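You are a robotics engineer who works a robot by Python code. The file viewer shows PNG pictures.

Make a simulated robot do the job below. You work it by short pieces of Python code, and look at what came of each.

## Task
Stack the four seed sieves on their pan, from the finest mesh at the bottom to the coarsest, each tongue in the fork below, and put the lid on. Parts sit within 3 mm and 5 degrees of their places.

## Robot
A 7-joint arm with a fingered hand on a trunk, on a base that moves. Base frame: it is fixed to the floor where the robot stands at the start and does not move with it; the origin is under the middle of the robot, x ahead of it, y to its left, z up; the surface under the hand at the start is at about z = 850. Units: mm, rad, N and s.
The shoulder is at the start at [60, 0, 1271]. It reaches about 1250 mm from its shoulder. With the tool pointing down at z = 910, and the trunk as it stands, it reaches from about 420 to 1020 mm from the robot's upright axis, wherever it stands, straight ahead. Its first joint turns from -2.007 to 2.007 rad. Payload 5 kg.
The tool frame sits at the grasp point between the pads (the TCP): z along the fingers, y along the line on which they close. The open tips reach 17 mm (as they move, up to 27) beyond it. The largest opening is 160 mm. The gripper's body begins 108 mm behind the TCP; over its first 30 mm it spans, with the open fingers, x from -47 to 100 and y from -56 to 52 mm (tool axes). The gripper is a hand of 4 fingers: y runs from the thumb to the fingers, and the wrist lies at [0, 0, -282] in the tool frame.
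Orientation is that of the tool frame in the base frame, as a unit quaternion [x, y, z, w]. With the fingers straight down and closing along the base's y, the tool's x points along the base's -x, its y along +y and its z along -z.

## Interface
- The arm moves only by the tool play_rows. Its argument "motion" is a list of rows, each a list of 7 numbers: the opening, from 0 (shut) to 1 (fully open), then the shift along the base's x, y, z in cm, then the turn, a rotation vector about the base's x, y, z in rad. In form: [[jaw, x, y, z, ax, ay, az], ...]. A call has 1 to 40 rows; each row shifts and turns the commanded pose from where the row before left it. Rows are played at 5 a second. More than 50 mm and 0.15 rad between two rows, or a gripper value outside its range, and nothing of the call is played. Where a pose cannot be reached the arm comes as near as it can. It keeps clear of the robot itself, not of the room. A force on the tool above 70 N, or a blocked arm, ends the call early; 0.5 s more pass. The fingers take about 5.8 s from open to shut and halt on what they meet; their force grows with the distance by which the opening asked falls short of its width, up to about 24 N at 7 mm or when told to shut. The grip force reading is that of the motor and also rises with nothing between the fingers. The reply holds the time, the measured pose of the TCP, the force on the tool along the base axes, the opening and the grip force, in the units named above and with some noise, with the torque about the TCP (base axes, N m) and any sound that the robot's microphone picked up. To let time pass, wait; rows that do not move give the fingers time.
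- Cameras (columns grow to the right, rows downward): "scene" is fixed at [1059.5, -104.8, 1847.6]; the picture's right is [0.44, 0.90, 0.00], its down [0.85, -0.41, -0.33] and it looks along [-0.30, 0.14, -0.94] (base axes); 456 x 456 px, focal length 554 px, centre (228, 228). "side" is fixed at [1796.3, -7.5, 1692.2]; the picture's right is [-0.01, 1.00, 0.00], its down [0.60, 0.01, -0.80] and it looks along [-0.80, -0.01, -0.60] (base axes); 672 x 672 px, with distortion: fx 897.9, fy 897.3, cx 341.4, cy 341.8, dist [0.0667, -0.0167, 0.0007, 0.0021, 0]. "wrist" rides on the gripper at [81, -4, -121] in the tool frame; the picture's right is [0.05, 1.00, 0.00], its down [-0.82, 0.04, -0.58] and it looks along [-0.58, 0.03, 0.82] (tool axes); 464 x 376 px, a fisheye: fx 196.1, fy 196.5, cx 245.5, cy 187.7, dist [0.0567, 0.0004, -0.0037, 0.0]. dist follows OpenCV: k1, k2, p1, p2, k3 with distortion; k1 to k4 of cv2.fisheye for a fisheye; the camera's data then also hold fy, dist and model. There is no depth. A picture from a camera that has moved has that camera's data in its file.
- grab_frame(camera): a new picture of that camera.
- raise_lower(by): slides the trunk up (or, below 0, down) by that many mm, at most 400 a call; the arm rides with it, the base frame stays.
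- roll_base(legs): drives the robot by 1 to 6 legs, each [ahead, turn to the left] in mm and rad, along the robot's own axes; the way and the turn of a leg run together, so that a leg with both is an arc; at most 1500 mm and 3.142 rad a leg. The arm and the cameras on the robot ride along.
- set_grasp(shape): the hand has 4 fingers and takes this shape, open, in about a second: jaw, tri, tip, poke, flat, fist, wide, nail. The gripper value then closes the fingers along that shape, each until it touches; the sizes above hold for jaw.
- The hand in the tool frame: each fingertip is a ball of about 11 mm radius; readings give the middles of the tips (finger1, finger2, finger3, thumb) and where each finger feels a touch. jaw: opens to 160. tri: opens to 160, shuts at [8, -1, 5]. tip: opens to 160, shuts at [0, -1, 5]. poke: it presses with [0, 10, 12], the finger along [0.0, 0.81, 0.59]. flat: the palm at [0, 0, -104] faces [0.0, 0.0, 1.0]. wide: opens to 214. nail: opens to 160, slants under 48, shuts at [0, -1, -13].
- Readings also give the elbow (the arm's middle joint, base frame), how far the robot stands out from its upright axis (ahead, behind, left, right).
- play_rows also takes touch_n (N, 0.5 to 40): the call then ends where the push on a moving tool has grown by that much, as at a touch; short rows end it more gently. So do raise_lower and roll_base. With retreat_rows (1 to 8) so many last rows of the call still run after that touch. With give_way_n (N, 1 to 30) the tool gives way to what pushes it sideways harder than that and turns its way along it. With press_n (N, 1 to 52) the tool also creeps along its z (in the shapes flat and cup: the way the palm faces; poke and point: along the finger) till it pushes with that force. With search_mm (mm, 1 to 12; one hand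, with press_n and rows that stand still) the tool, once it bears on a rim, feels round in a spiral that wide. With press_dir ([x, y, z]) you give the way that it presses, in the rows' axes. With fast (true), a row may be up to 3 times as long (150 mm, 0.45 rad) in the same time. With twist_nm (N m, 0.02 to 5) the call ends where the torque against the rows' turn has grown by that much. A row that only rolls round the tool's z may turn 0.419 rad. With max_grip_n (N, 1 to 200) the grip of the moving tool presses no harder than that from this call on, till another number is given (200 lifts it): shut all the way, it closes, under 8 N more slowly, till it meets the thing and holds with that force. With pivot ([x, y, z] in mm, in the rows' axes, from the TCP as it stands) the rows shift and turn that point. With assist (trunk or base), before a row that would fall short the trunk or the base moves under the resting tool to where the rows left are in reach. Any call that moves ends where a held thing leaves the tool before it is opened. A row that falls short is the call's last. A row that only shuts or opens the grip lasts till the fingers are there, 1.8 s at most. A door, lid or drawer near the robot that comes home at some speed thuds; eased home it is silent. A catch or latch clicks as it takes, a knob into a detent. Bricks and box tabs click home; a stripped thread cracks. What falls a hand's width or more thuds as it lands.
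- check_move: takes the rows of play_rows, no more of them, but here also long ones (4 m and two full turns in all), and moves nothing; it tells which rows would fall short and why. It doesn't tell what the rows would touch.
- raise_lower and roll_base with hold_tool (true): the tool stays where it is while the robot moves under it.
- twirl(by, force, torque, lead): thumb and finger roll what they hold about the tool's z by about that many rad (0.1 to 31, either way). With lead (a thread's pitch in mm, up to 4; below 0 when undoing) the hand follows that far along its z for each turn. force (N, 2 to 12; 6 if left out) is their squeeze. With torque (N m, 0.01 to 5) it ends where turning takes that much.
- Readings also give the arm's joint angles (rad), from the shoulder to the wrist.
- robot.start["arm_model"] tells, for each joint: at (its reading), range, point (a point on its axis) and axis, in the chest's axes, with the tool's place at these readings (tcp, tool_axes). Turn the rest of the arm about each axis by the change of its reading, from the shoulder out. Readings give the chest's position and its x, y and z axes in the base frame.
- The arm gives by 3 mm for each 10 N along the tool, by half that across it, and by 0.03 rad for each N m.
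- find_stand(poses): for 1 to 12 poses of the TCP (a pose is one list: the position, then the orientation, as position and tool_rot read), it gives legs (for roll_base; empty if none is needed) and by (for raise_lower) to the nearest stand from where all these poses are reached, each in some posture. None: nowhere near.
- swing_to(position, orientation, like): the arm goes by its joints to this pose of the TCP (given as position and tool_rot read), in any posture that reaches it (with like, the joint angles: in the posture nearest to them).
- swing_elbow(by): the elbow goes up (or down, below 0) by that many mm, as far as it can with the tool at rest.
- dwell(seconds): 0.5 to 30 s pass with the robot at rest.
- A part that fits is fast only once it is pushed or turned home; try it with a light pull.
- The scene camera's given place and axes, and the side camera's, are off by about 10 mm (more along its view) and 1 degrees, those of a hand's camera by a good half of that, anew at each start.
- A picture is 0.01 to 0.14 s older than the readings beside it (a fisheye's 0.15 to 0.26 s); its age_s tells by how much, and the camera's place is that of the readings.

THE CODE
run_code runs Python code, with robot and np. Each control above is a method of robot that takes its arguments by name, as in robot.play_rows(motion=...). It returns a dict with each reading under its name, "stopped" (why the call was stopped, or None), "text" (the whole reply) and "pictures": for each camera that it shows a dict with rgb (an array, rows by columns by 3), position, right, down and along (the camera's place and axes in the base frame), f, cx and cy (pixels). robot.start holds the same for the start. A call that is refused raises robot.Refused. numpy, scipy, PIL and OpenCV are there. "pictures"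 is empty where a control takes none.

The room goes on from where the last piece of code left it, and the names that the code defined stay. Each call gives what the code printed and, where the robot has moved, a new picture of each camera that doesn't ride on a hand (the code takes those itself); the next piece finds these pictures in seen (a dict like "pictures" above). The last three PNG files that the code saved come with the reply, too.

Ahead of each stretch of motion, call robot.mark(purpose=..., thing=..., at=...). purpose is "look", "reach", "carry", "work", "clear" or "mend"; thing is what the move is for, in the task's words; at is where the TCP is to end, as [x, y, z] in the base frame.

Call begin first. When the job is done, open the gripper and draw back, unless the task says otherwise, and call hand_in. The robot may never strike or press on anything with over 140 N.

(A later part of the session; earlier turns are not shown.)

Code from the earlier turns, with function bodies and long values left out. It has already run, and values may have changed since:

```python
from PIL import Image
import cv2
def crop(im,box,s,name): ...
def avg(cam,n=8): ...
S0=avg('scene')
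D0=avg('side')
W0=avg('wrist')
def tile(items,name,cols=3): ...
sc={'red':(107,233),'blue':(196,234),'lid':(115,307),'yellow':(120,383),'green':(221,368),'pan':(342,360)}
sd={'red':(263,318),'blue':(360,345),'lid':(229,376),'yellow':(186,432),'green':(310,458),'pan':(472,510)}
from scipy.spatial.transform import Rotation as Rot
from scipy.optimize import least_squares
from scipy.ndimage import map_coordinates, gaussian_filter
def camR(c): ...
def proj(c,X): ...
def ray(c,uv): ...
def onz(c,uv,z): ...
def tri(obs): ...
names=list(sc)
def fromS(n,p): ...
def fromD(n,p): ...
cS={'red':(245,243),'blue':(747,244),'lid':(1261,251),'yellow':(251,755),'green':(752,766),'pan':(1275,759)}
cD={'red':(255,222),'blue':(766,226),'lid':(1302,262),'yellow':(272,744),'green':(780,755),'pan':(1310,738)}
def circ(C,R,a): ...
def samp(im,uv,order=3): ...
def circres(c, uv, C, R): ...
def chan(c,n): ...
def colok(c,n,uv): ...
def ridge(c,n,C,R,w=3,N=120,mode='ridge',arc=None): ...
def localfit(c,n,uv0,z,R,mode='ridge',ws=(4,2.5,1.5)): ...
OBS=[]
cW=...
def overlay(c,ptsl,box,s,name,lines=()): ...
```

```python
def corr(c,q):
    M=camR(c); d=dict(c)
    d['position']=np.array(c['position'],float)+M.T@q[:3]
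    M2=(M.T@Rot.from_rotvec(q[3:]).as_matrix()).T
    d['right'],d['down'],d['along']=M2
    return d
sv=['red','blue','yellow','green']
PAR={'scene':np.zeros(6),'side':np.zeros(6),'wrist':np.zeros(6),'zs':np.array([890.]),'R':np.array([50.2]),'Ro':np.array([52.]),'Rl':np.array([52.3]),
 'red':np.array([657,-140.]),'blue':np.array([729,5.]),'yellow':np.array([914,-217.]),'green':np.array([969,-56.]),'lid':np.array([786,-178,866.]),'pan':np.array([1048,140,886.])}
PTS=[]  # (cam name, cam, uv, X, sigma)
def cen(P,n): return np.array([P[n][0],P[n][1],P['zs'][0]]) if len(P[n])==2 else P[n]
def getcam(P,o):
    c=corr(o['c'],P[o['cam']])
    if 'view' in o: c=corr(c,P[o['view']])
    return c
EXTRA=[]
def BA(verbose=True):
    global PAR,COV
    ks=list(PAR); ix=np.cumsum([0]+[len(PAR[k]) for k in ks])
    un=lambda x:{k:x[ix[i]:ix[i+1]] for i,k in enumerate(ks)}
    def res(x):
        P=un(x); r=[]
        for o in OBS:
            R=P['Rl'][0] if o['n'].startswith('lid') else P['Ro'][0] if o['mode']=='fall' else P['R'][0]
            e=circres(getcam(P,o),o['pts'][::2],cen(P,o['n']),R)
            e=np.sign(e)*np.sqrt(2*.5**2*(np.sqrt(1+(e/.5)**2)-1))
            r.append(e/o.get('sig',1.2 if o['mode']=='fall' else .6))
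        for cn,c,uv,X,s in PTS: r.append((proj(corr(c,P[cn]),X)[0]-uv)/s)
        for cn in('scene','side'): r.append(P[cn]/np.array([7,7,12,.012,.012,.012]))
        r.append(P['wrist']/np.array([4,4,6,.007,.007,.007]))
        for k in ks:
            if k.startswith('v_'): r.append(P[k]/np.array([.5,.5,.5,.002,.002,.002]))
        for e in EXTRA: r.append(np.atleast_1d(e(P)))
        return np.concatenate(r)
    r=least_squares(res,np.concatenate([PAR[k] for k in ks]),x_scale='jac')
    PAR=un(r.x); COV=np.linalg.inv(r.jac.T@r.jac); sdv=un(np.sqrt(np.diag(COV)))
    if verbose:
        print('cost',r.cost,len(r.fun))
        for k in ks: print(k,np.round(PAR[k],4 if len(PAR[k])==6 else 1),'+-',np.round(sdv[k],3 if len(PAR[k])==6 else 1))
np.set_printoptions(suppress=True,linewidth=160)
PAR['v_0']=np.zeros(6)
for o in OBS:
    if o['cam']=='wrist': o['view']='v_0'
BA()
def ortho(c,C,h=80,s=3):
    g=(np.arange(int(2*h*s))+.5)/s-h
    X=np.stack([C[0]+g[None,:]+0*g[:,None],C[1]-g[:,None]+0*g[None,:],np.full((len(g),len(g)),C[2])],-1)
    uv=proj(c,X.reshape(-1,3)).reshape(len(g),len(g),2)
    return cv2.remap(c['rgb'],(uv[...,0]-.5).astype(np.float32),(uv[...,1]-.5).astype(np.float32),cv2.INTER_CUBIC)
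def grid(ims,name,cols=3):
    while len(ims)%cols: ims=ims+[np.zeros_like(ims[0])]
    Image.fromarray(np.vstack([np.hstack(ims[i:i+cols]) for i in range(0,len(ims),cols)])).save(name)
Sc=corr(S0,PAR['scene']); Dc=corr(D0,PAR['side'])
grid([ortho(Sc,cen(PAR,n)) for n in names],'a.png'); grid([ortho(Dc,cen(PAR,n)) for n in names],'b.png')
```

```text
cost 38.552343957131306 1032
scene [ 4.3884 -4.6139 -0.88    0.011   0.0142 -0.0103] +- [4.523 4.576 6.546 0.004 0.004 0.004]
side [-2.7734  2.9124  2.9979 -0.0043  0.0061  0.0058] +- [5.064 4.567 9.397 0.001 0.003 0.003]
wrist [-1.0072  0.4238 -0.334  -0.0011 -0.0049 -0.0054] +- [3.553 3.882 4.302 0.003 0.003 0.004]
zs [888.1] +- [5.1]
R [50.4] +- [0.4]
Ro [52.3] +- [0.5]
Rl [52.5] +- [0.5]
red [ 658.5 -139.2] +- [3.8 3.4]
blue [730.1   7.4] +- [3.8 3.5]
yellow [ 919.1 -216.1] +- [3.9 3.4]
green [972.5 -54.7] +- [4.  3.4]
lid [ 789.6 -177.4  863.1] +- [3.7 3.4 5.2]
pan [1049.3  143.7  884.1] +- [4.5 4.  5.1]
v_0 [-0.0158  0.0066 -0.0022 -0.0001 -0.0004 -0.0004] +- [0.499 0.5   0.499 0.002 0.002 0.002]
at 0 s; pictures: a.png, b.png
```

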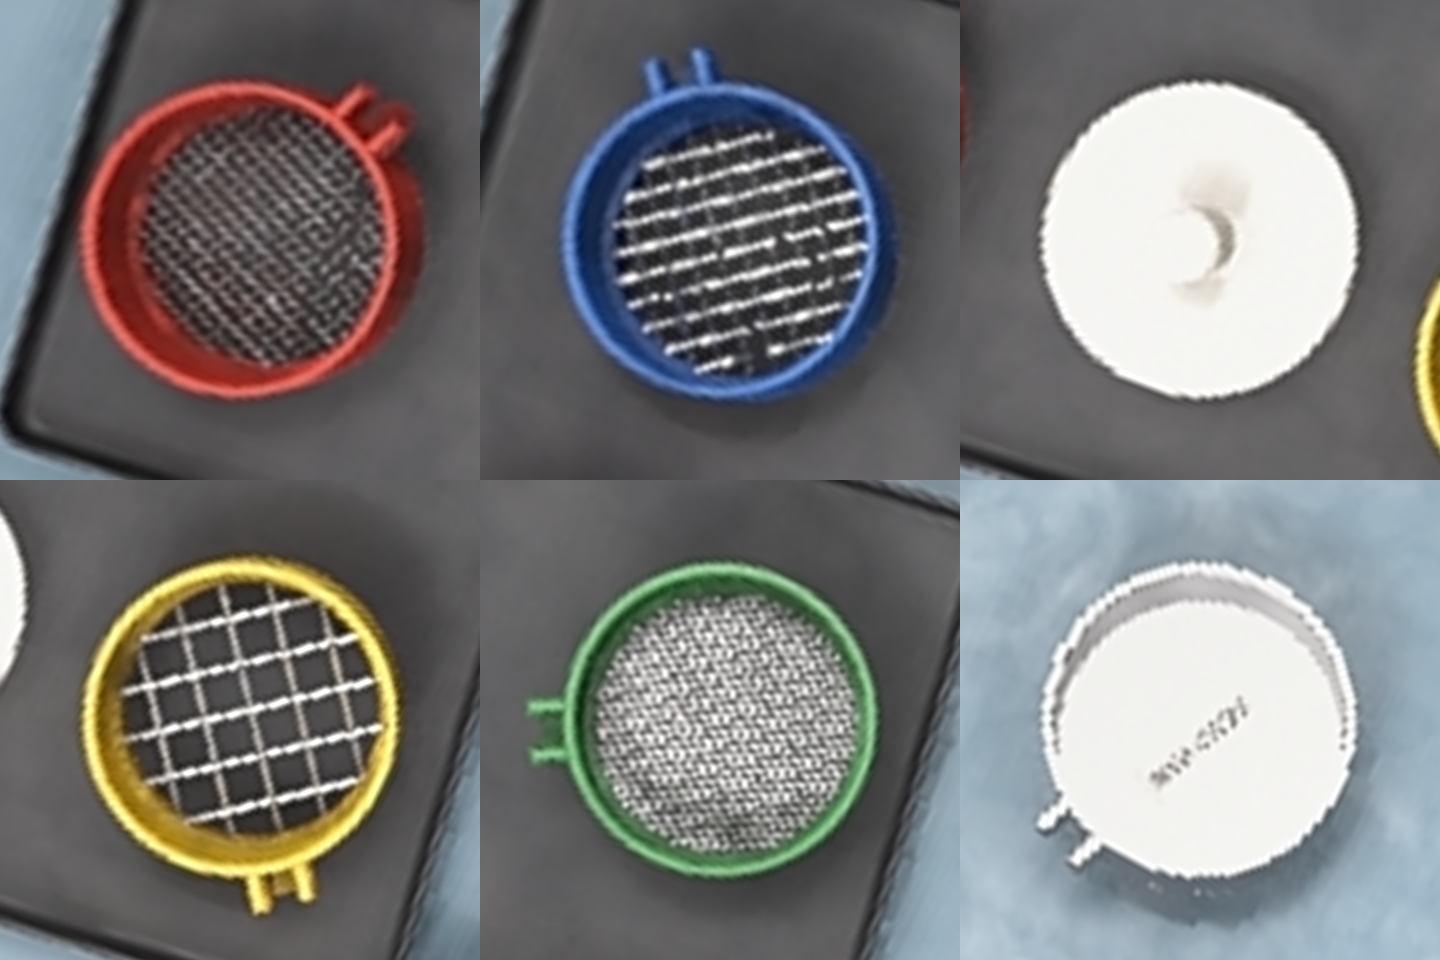

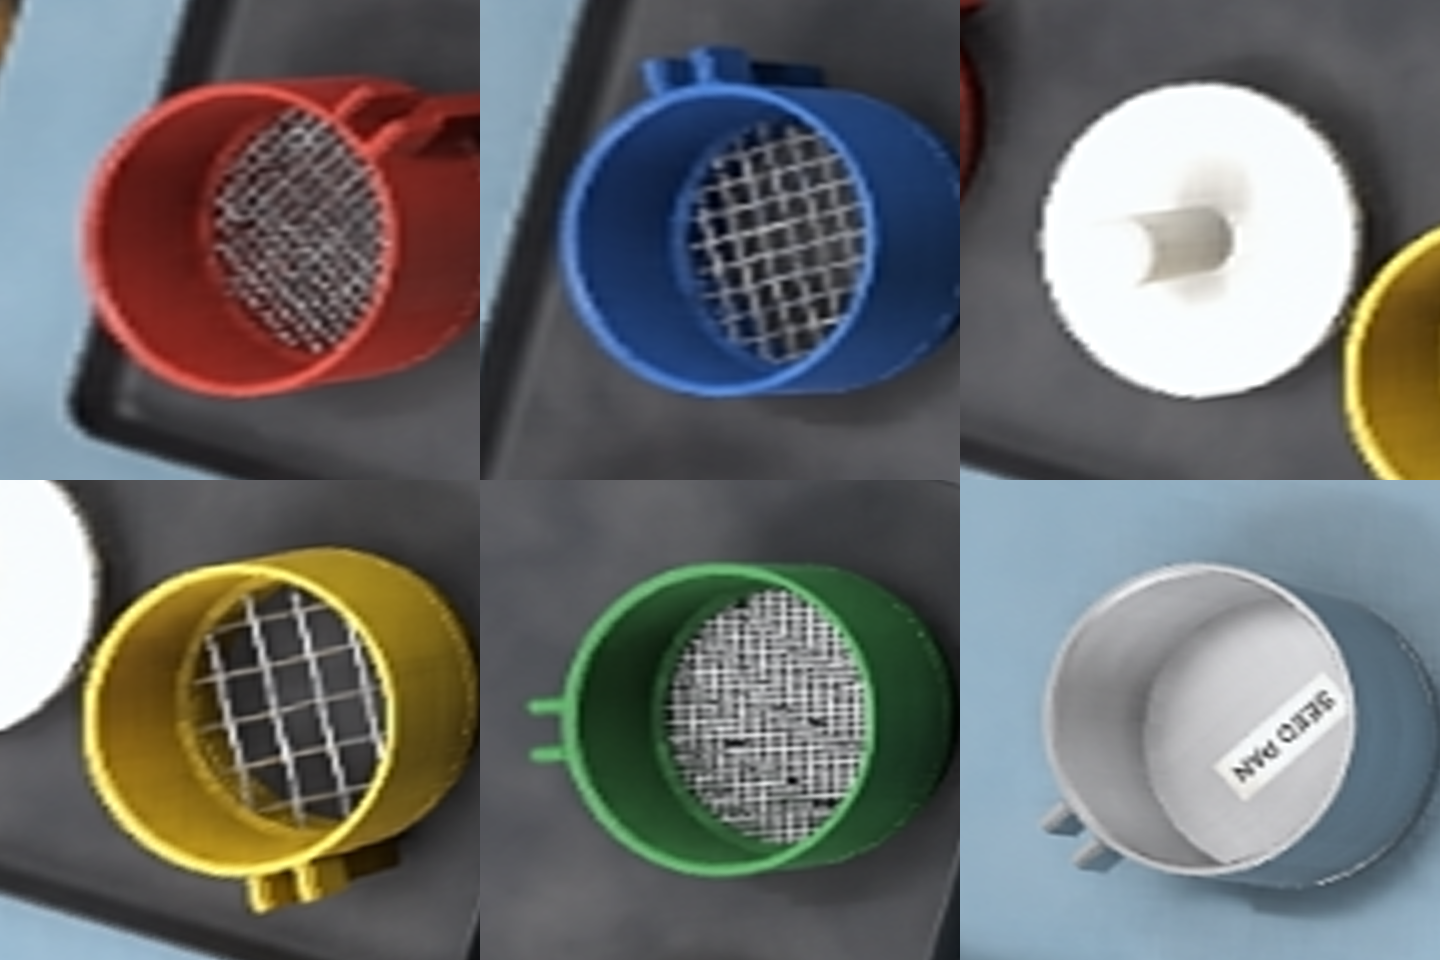

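```python
def forkang(c,n,C,a0,span=12,half=7.7):
    im=chan(c,n); best=[]
    As=np.radians(np.arange(a0-span,a0+span,.1))
    for a in As:
        e=np.array([np.cos(a),np.sin(a),0]); t=np.array([-np.sin(a),np.cos(a),0]); rr=np.arange(55,62.1,1)[:,None]
        f=lambda l: samp(im,proj(c,C+rr*e+l*t),1).mean()
        best.append(sum(f(s*half-.7)+f(s*half+.7)-(f(s*half-4)+f(s*half+4)) for s in(-1,1)))
    k=np.argmax(best); return round(np.degrees(As[k]),1),round(best[k])
A0={'red':42,'blue':103,'yellow':-77,'green':183,'pan':222}
Wc=corr(corr(W0,PAR['wrist']),PAR['v_0'])
for n in A0: print(n,[forkang(c,n,cen(PAR,n),A0[n]) for c in (Sc,Dc,Wc)])
# mesh pitch
for n in sv:
  for c in (Sc,Dc):
    C=cen(PAR,n)-[0,0,30]; a=np.radians(A0[n]); out=[]
    for da in (0,np.pi/2):
        C2=C+[-18 if c is Dc else 0,0,0]
        g=np.arange(-22,22,.4); X=C2+np.stack([g[:,None]+0*g,g+0*g[:,None],0*g[:,None]*g],-1).reshape(-1,3)
        v=samp(c['fl'].mean(2),proj(c,X),1); v-=v.mean()
        bb=(0,0,0)
        for d in np.radians(np.arange(-3,3.1,.5)):
            s=(X-C)@np.array([np.cos(a+da+d),np.sin(a+da+d),0]); ps=1/np.linspace(1/20,1/2.4,120)
            m=np.abs(np.exp(2j*np.pi*s[None,::3]/ps[:,None])@v[::3])/len(v)*3
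            if m.max()>bb[0]: bb=(round(m.max(),1),round(ps[m.argmax()],2),round(np.degrees(a+d),1))
        out.append(bb)
    print(n,out)
L=[];a=np.linspace(0,2*np.pi,100)
Cg=cen(PAR,'red')
overlay(D0,[],(220,280,310,360),12,'a.png',[proj(Dc,circ(Cg-[0,0,h],52,np.linspace(-1.5,0.2,20))) for h in(0,30)]+[proj(Dc,circ(Cg-[0,0,36],47,np.linspace(-.9,-0.5,20)))])
Cl=PAR['lid']
overlay(D0,[],(185,340,275,410),12,'b.png',[proj(Dc,circ(Cl+[0,0,h],11,a)) for h in(0,22)])
Cp=PAR['pan']
overlay(D0,[],(420,455,530,560),10,'c.png',[proj(Dc,circ(Cp-[0,0,h],52,np.linspace(-1.5,0.2,20))) for h in(0,30,36)])
```

```text
red [(np.float64(43.5), 379), (np.float64(43.4), 280), (np.float64(43.1), 216)]
blue [(np.float64(104.1), 345), (np.float64(104.1), 220), (np.float64(114.9), 7)]
yellow [(np.float64(-76.5), 546), (np.float64(-76.5), 409), (np.float64(-76.5), 97)]
green [(np.float64(183.3), 330), (np.float64(183.3), 308), (np.float64(183.6), 122)]
pan [(np.float64(220.8), 453), (np.float64(220.5), 123), (np.float64(220.6), 35)]
red [(np.float64(7.8), np.float64(5.22), np.float64(44.5)), (np.float64(3.1), np.float64(5.22), np.float64(42.5))]
red [(np.float64(4.5), np.float64(5.22), np.float64(44.0)), (np.float64(4.5), np.float64(5.22), np.float64(43.5))]
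blue [(np.float64(28.9), np.float64(8.96), np.float64(104.0)), (np.float64(2.9), np.float64(8.96), np.float64(104.0))]
blue [(np.float64(10.9), np.float64(8.96), np.float64(104.0)), (np.float64(11.3), np.float64(8.96), np.float64(103.5))]
yellow [(np.float64(20.1), np.float64(16.04), np.float64(-75.5)), (np.float64(9.2), np.float64(16.04), np.float64(-75.0))]
yellow [(np.float64(7.3), np.float64(16.88), np.float64(-74.5)), (np.float64(16.9), np.float64(16.04), np.float64(-76.5))]
green [(np.float64(1.8), np.float64(3.24), np.float64(186.0)), (np.float64(5.9), np.float64(2.79), np.float64(183.5))]
green [(np.float64(7.5), np.float64(4.37), np.float64(185.0)), (np.float64(6.0), np.float64(2.82), np.float64(183.5))]
at 0 s; pictures: a.png, b.png, c.png
```

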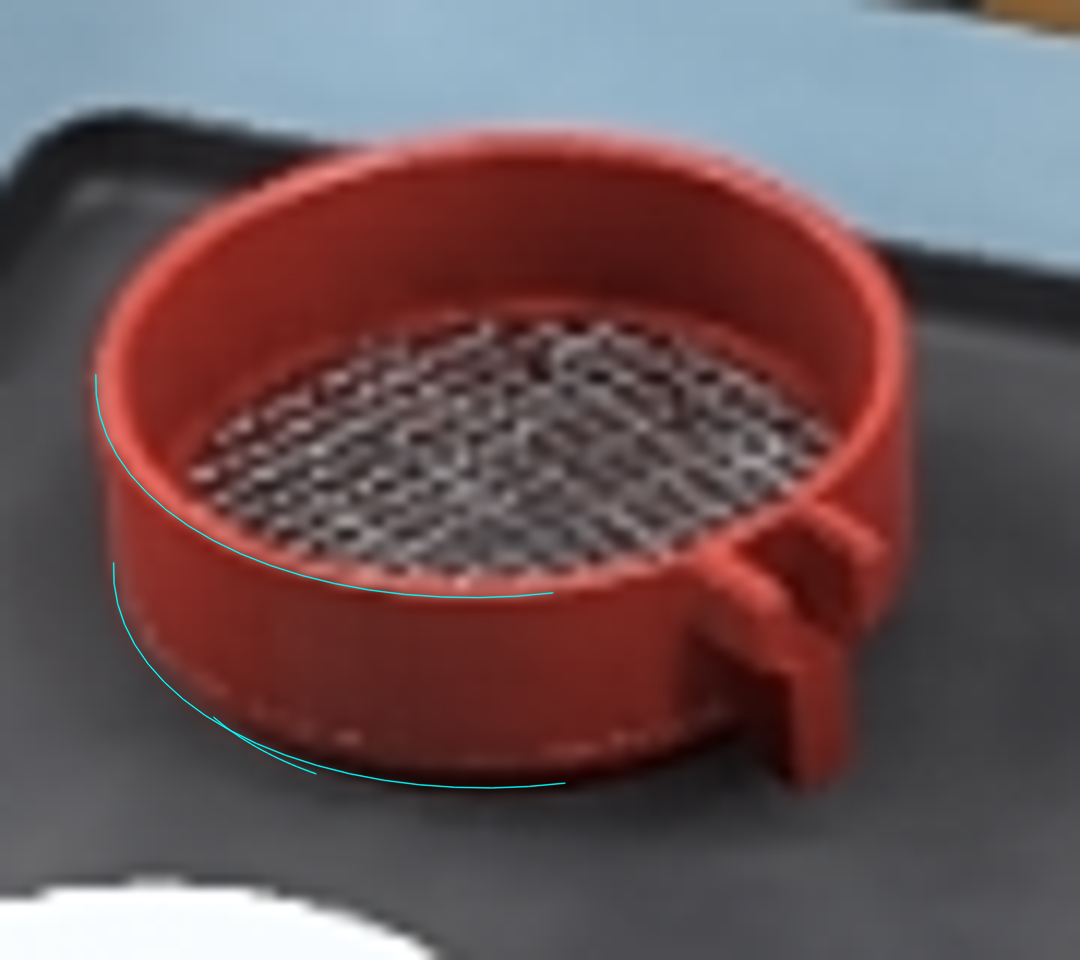

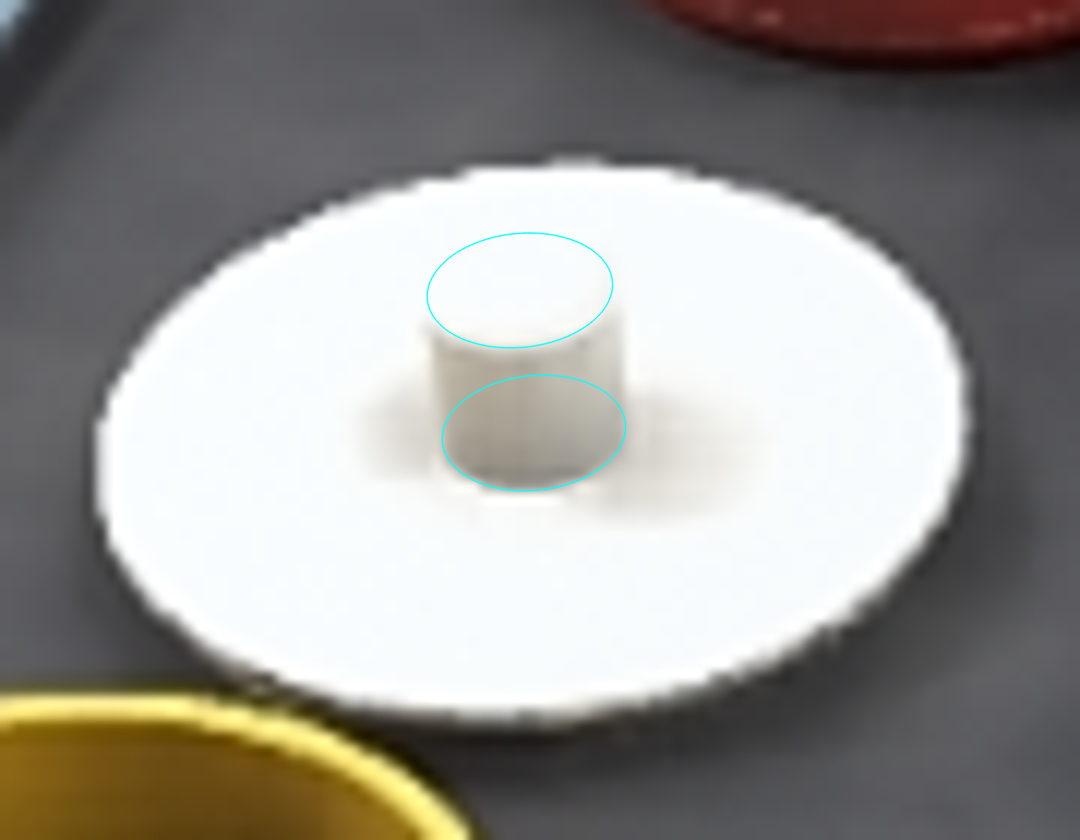

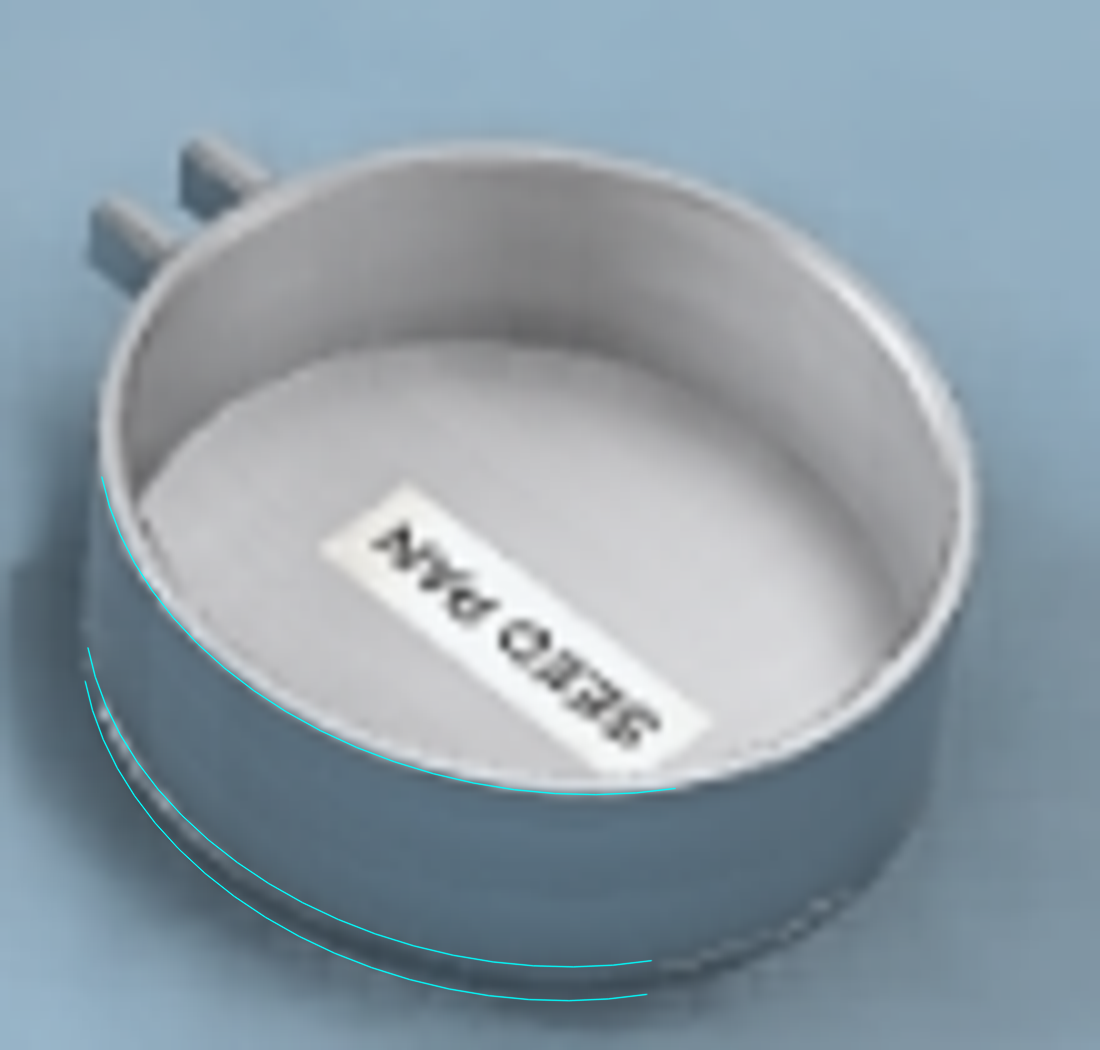

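```python
FA={'red':43.4,'blue':104.1,'yellow':283.5,'green':183.3,'pan':220.7}
print('edge',onz(Sc,[(0,181),(200,156),(455,123)],850))
print('base',onz(Sc,[(203,118),(190,75),(196,155)],300))
print('tray',[tri([(Sc,np.array(a_)),(Dc,np.array(b_))]) for a_,b_ in [((50+667/3.5,170+50/3.5),(110+978/3,270+168/3)),((50+797/3.5,170+812/3.5),(110+772/3,270+750/3))]])
Q0=Rot.from_quat([0,1,0,0])
def ori(psi): return Rot.from_euler('z',psi,degrees=True)*Q0
DEL=42
PSI={n:FA[n]-180-DEL for n in FA}; print(PSI)
poses=[[*PAR[n][:2],892,*ori(PSI[n]).as_quat()] for n in sv]+[[*PAR['pan'][:2],z,*ori(PSI['pan']).as_quat()] for z in (915,1100)]
poses=[[float(x) for x in p] for p in poses]
print(robot.find_stand(poses=poses)['text'])
crop(D0['rgb'],(135,30,315,210),6,'a.png')
crop(S0['rgb'],(0,0,230,200),5,'b.png')
```

```text
edge [[ 456.51671428 -290.62023366  850.        ]
 [ 572.82947385   88.58856612  850.        ]
 [ 727.24557375  600.86619344  850.        ]]
base [[186.26876338 257.06897223 300.        ]
 [ 19.84179125 286.11766215 300.        ]
 [297.65095825 181.9406959  300.        ]]
tray [(array([670.22432869, 131.04286837, 866.45412226]), [array([-0.2,  0.1]), array([ 0.3, -0.1])]), (array([1061.03181103,   14.36379498,  861.60613905]), [array([ 1.3, -0.8]), array([-2.1,  0.3])])]
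{'red': -178.6, 'blue': -117.9, 'yellow': 61.5, 'green': -38.69999999999999, 'pan': -1.3000000000000114}
legs: [[0.0, 0.321], [237.2, 0.0], [0.0, -0.321]]
by: 0.0
at 0 s; pictures: scene, side, a.png, b.png
```

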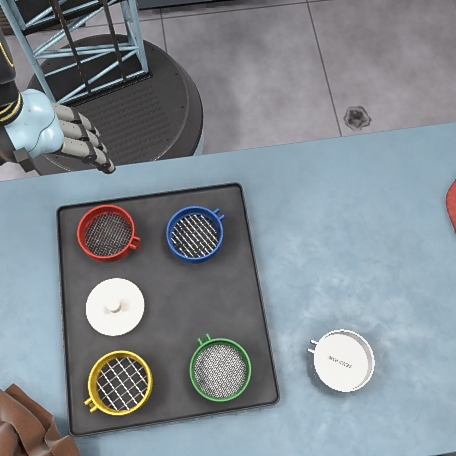

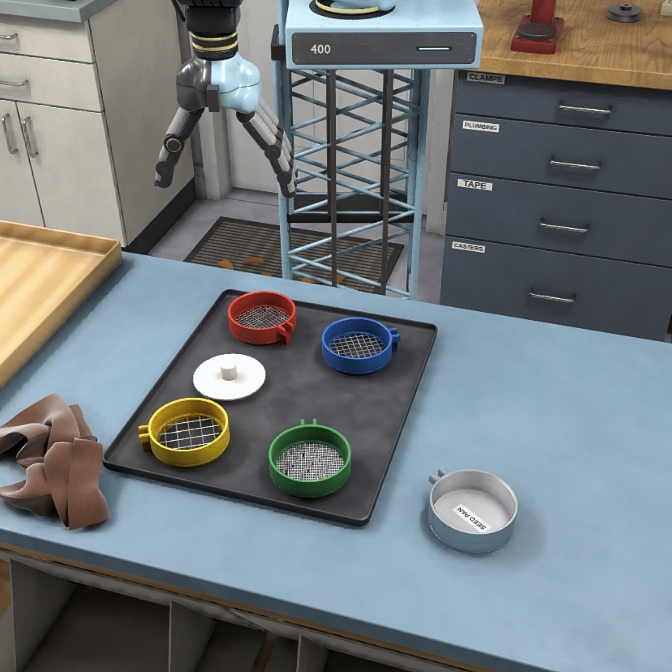

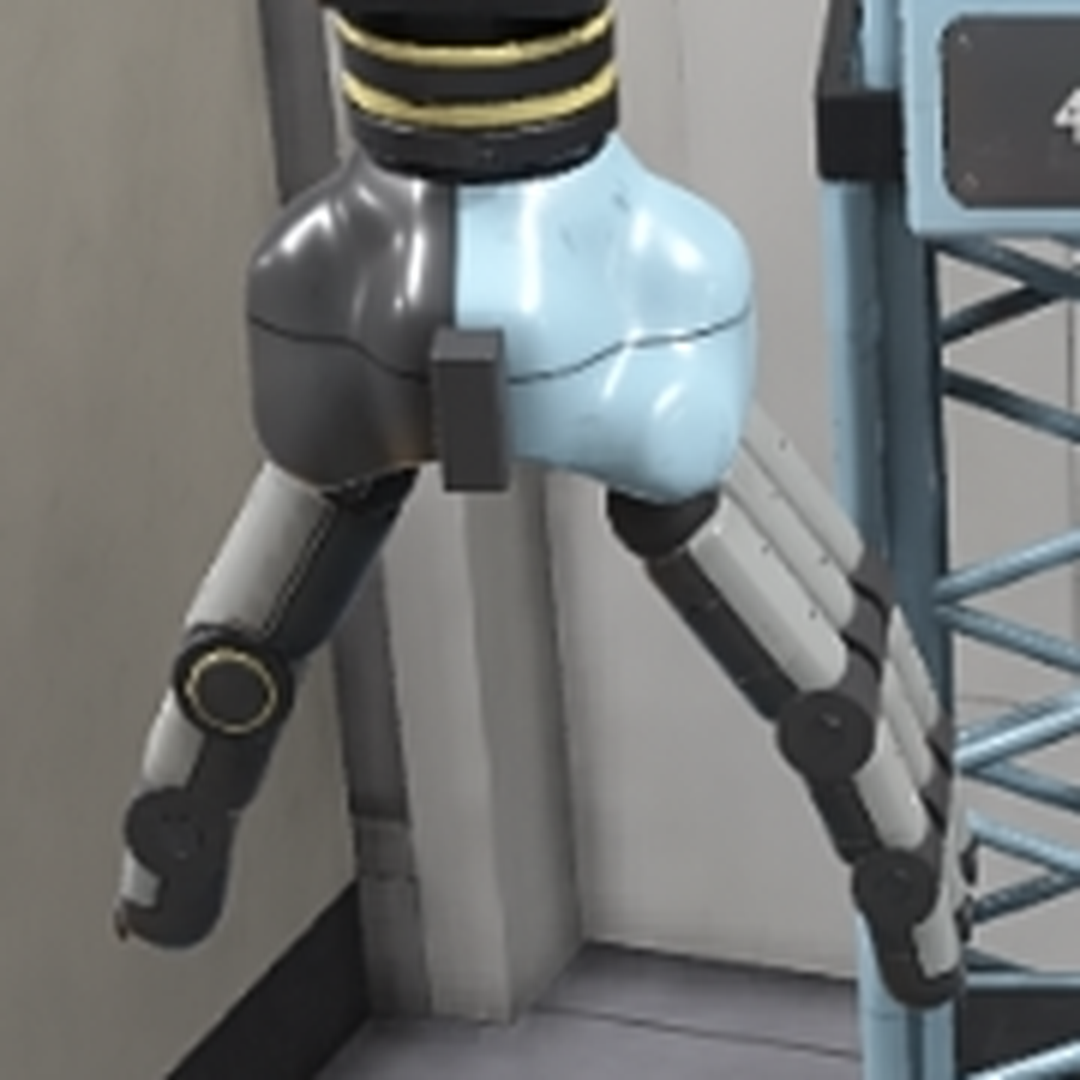

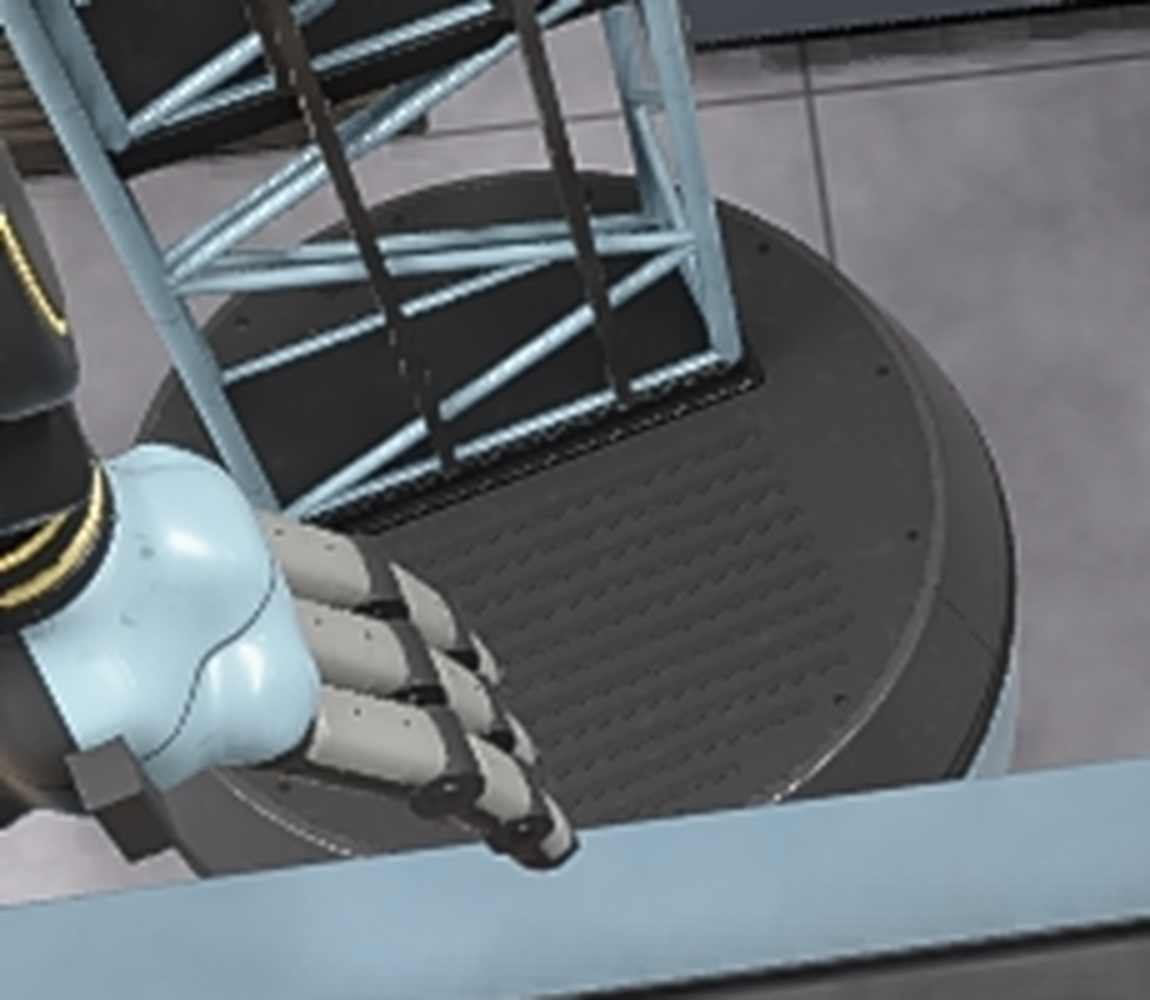

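```python
def chk(seq,p0,psi0,dx=0):
    rows=[]; p=np.array(p0,float); ps=psi0
    for q,s in seq:
        q=np.array(q,float)-[dx,0,0]
        n=2 if abs(s-ps)>120 else 1
        for i in range(n): rows.append([1,*((q-p)/10/n),0,0,np.radians(s-ps)/n])
        p=q; ps=s
    return robot.check_move(motion=[[float(x) for x in r] for r in rows])['text']
pn=PAR['pan'][:2]
def at(n,z): return ([*PAR[n][:2],z],PSI.get(n,0))
p0=robot.start['position']
for dx in (120,):
    print(chk([at('green',950),at('green',890),at('pan',950),at('pan',915),at('red',960),at('red',890),at('pan',980)],p0,0,dx))
    print(chk([at('pan',980),at('blue',950),at('blue',890),at('pan',1000),at('yellow',950),at('yellow',890),at('pan',1120)],p0,0,dx))
```

```text
every row is in reach
fingertips at the last pose, as now bent (base frame): [[902.0, 235.0, 973.0], [932.0, 234.0, 973.0], [962.0, 233.0, 973.0], [928.0, 52.0, 976.0]]
every row is in reach
fingertips at the last pose, as now bent (base frame): [[902.0, 235.0, 1113.0], [932.0, 234.0, 1113.0], [962.0, 233.0, 1113.0], [928.0, 52.0, 1116.0]]
at 0 s; pictures: scene, side
```

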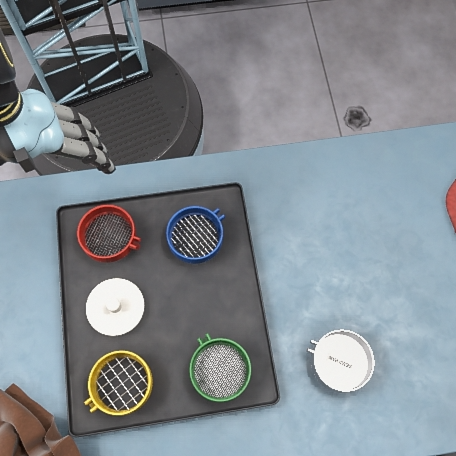

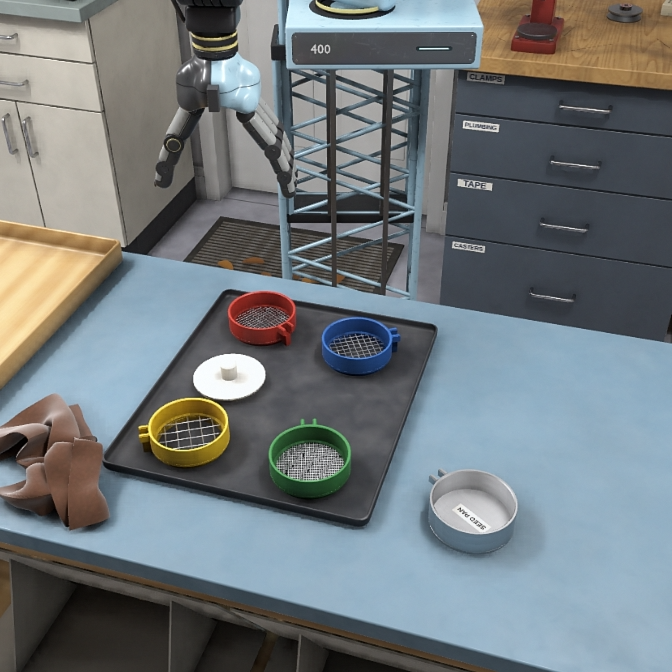

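```python
def avg(cam,n=6,show=False):
    ps=[robot.grab_frame(camera=cam)['pictures'][cam] for i in range(n)]
    q=dict(ps[-1]); q['fl']=np.mean([p['rgb'].astype(float) for p in ps],0); q['rgb']=np.clip(q['fl']+.5,0,255).astype(np.uint8)
    for k in('position','right','down','along'): q[k]=np.mean([p[k] for p in ps],0)
    if show: print(np.array([p['position'] for p in ps]))
    return q
Wt=avg('wrist',6,True); print(robot.grab_frame(camera='wrist').keys())
for k in('position','right','down','along'): W0[k]=Wt[k]
robot.mark(purpose='reach',thing='finest (green) seed sieve',at=[731,-183,1093])
r=robot.roll_base(legs=[[120,0]]); print(r['text'])
W1=avg('wrist',6,True); crop(W1['rgb'],(0,0,464,376),2,'w.png')
```

```text
[[ 532.1 -186.6 1214.9]
 [ 532.1 -186.6 1214.9]
 [ 532.1 -186.6 1214.9]
 [ 532.1 -186.6 1214.9]
 [ 532.1 -186.6 1214.9]
 [ 532.1 -186.6 1214.9]]
dict_keys(['stopped', 'text', 'taken', 'pictures'])
t: 1.3
position: [729.6, -185.4, 1094.5]
tool_rot: [0.0, 1.0, 0.001, 0.001]
ft_force: [-1.2, -2.0, -0.5]
torque: [-0.02, -0.03, 0.02]
grip_width: 160.0
grip_force: 0.2
shape: jaw
fingertips: [[30.4, 89.4, 6.8], [-0.6, 90.1, 7.7], [-29.5, 90.5, 6.0], [-0.3, -92.6, 4.3]]
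joint angles: [0.67, 0.48, 0.428, 2.005, -0.297, 0.716, -1.63]
elbow: [398.6, -149.5, 1696.9]
trunk travel left (down, up): [-626.0, 364.0]
robot x, y, heading: [117.9, -3.7, -0.003]
stands out: [667.0, 310.0, 350.0, 350.0]
chest position: [119.9, -0.0, 1270.4]
chest axes: [[1.0, -0.0023, 0.0012], [0.0023, 1.0, 0.0], [-0.0012, 0.0, 1.0]]
[[ 648.4 -189.1 1214.8]
 [ 648.4 -189.1 1214.8]
 [ 648.4 -189.1 1214.8]
 [ 648.4 -189.1 1214.8]
 [ 648.4 -189.1 1214.8]
 [ 648.4 -189.1 1214.8]]
at 1 s; pictures: scene, side, w.png
```

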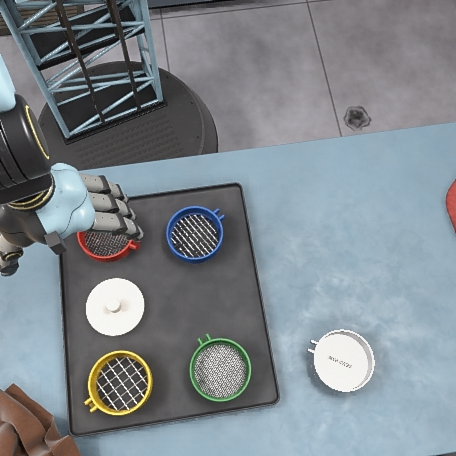

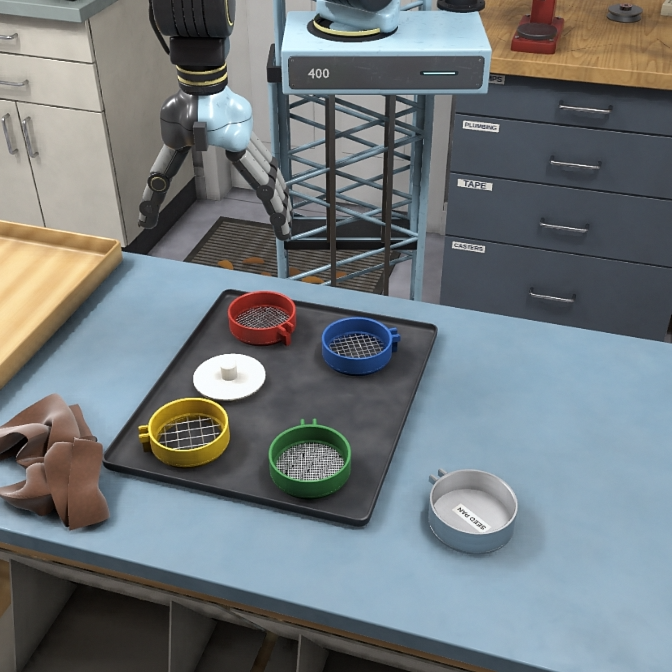

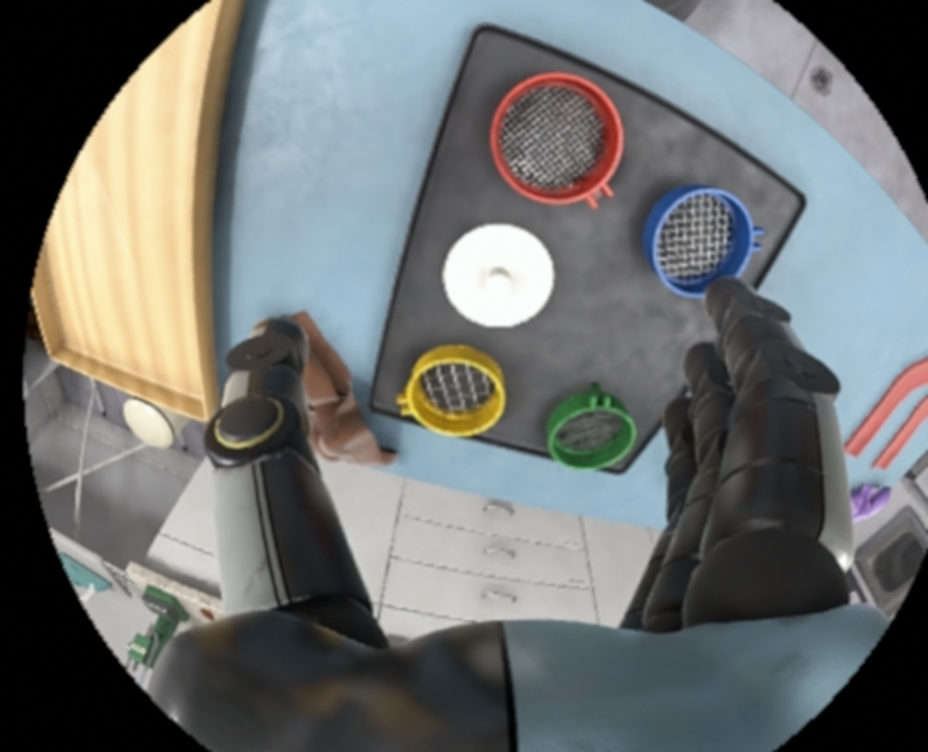

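```python
nview=[1]
def addview(W,objs,ws=(5,3,1.5),name='w.png',sig=None):
    v='v_%d'%nview[0]; nview[0]+=1; PAR[v]=np.zeros(6); c=corr(W,PAR['wrist']); pl=[]
    for n in objs:
        col=n.split('_')[0]; C0=cen(PAR,n); mode='fall' if col=='lid' else 'ridge'
        C,R,pts,s=localfit(c,col,proj(c,C0)[0],C0[2],52.4 if col=='lid' else 50.3,mode,ws)
        print(n,np.round(C-C0,1),round(R,2),len(pts),round(s,2))
        if len(pts)>45: OBS.append(dict(cam='wrist',c=W,n=n,pts=pts,mode=mode,view=v)); pl.append(pts)
    overlay(W,pl,(0,0,464,376),3,name)
addview(W1,sv+['lid']); BA(False)
print({n:np.round(cen(PAR,n),1) for n in names})
# commanded pose book-keeping
CMD={'p':np.array([728.5,-185.5,1093.5]),'psi':-0.15,'g':1.0}
def path(way,psi=None,g=None,vmax=42,wmax=.14,turn=(0,1),gspan=(0,1),rnd=25):
    """smooth rows through waypoints, eased at both ends"""
    P=[CMD['p']]+[np.array(w,float) for w in way]
    seg=np.array([0]+[np.linalg.norm(P[i+1]-P[i]) for i in range(len(P)-1)]).cumsum(); L=max(seg[-1],1e-6)
    s=np.linspace(0,L,600); X=np.stack([np.interp(s,seg,[p[k] for p in P]) for k in range(3)],1)
    if len(P)>2:
        m=min(int(rnd/L*600),250); Xp=np.vstack([2*X[0]-X[m:0:-1],X,2*X[-1]-X[-2:-m-2:-1]])
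        X=np.stack([np.convolve(Xp[:,k],np.ones(2*m+1)/(2*m+1),'valid') for k in range(3)],1)
    dpsi=0 if psi is None else np.radians(psi-CMD['psi']); g1=CMD['g'] if g is None else g
    u=s/L; A=np.clip((u-turn[0])/(turn[1]-turn[0]),0,1)*dpsi
    cost=np.r_[0,np.maximum(np.linalg.norm(np.diff(X,axis=0),axis=1)/vmax,np.abs(np.diff(A))/wmax).cumsum()]+np.arange(600)*1e-12
    n=2
    while True:
        w=np.minimum(1,np.minimum(np.arange(1,n+1),np.arange(n,0,-1))/2.5)
        if w.sum()>=cost[-1]: break
        n+=1
    cc=np.r_[0,w.cumsum()]/w.sum()*cost[-1]
    Xs=np.stack([np.interp(cc,cost,X[:,k]) for k in range(3)],1); As=np.interp(cc,cost,A); us=np.interp(cc,cost,u)
    G=CMD['g']+(g1-CMD['g'])*np.clip((us-gspan[0])/(gspan[1]-gspan[0]),0,1)
    return [[float(G[i+1]),*map(float,(Xs[i+1]-Xs[i])/10),0.,0.,float(As[i+1]-As[i])] for i in range(n)]
LOG=[]
def show(r):
    R=Rot.from_quat(r['tool_rot'])*Q0.inv(); e=R.as_euler('zyx',degrees=True)
    print('stop',r['stopped'],'| pos',r['position'],'cmd',np.round(CMD['p'],1),'| yaw,tilt',np.round(e,2),'cmd',round(CMD['psi'],2))
    print('\n'.join(l for l in r['text'].split('\n') if not l.startswith(('position','tool_rot','elbow','trunk','robot x','stands','chest','shape'))))
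def play(rows,**k):
    r=robot.play_rows(motion=rows,**k); a=np.array(rows)
    CMD['p']=CMD['p']+a[:,1:4].sum(0)*10; CMD['psi']+=np.degrees(a[:,6].sum()); CMD['g']=a[-1,0]
    LOG.append((dict(CMD),{k:v for k,v in r.items() if k!='pictures'})); show(r); return r
tg=[*PAR['green'],950]
robot.mark(purpose='reach',thing='finest (green) seed sieve',at=[float(x) for x in (*PAR['green'],892)])
rows=path([[*(PAR['green']+[-15,-8]),985],tg],PSI['green'],g=.85,gspan=(0,.3)); print(len(rows))
r=play(rows)
W2=avg('wrist'); crop(W2['rgb'],(0,0,464,376),3,'w.png'); print(W2['position'])
```

```text
red [-4.3 -1.3  0. ] 50.28 120 0.06
blue [-4.8 -1.   0. ] 50.38 106 0.12
yellow [-3.4 -1.2  0. ] 50.58 120 0.12
green [-2.9 -0.   0. ] 50.87 120 0.2
lid [-4.  -1.2  0. ] 52.7 120 0.13
{'red': array([ 660.5, -139. ,  895.7]), 'blue': array([730.6,   4.2, 895.7]), 'lid': array([ 788.5, -176.6,  871.2]), 'yellow': array([ 914.9, -214.6,  895.7]), 'green': array([967.4, -56.8, 895.7]), 'pan': array([1042.7,  136.9,  891.7])}
10
stop None | pos [971.1, -55.2, 949.5] cmd [967.4 -56.8 950. ] | yaw,tilt [-38.79   0.11   0.04] cmd -38.7
t: 3.8
ft_force: [-0.1, 0.0, -0.2]
torque: [0.01, -0.02, -0.02]
grip_width: 136.2
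grip_force: 0.0
fingertips: [[30.0, 78.1, 6.6], [-0.8, 78.0, 7.3], [-30.5, 77.4, 7.0], [-0.4, -81.4, 3.6]]
joint angles: [0.187, 0.969, 0.194, 1.386, -0.22, 0.808, -0.82]
joints allow a turn about the tool's z of: [4.538, -2.618]
[ 904.9   -9.  1071.4]
at 4 s; pictures: scene, side, w.png
```

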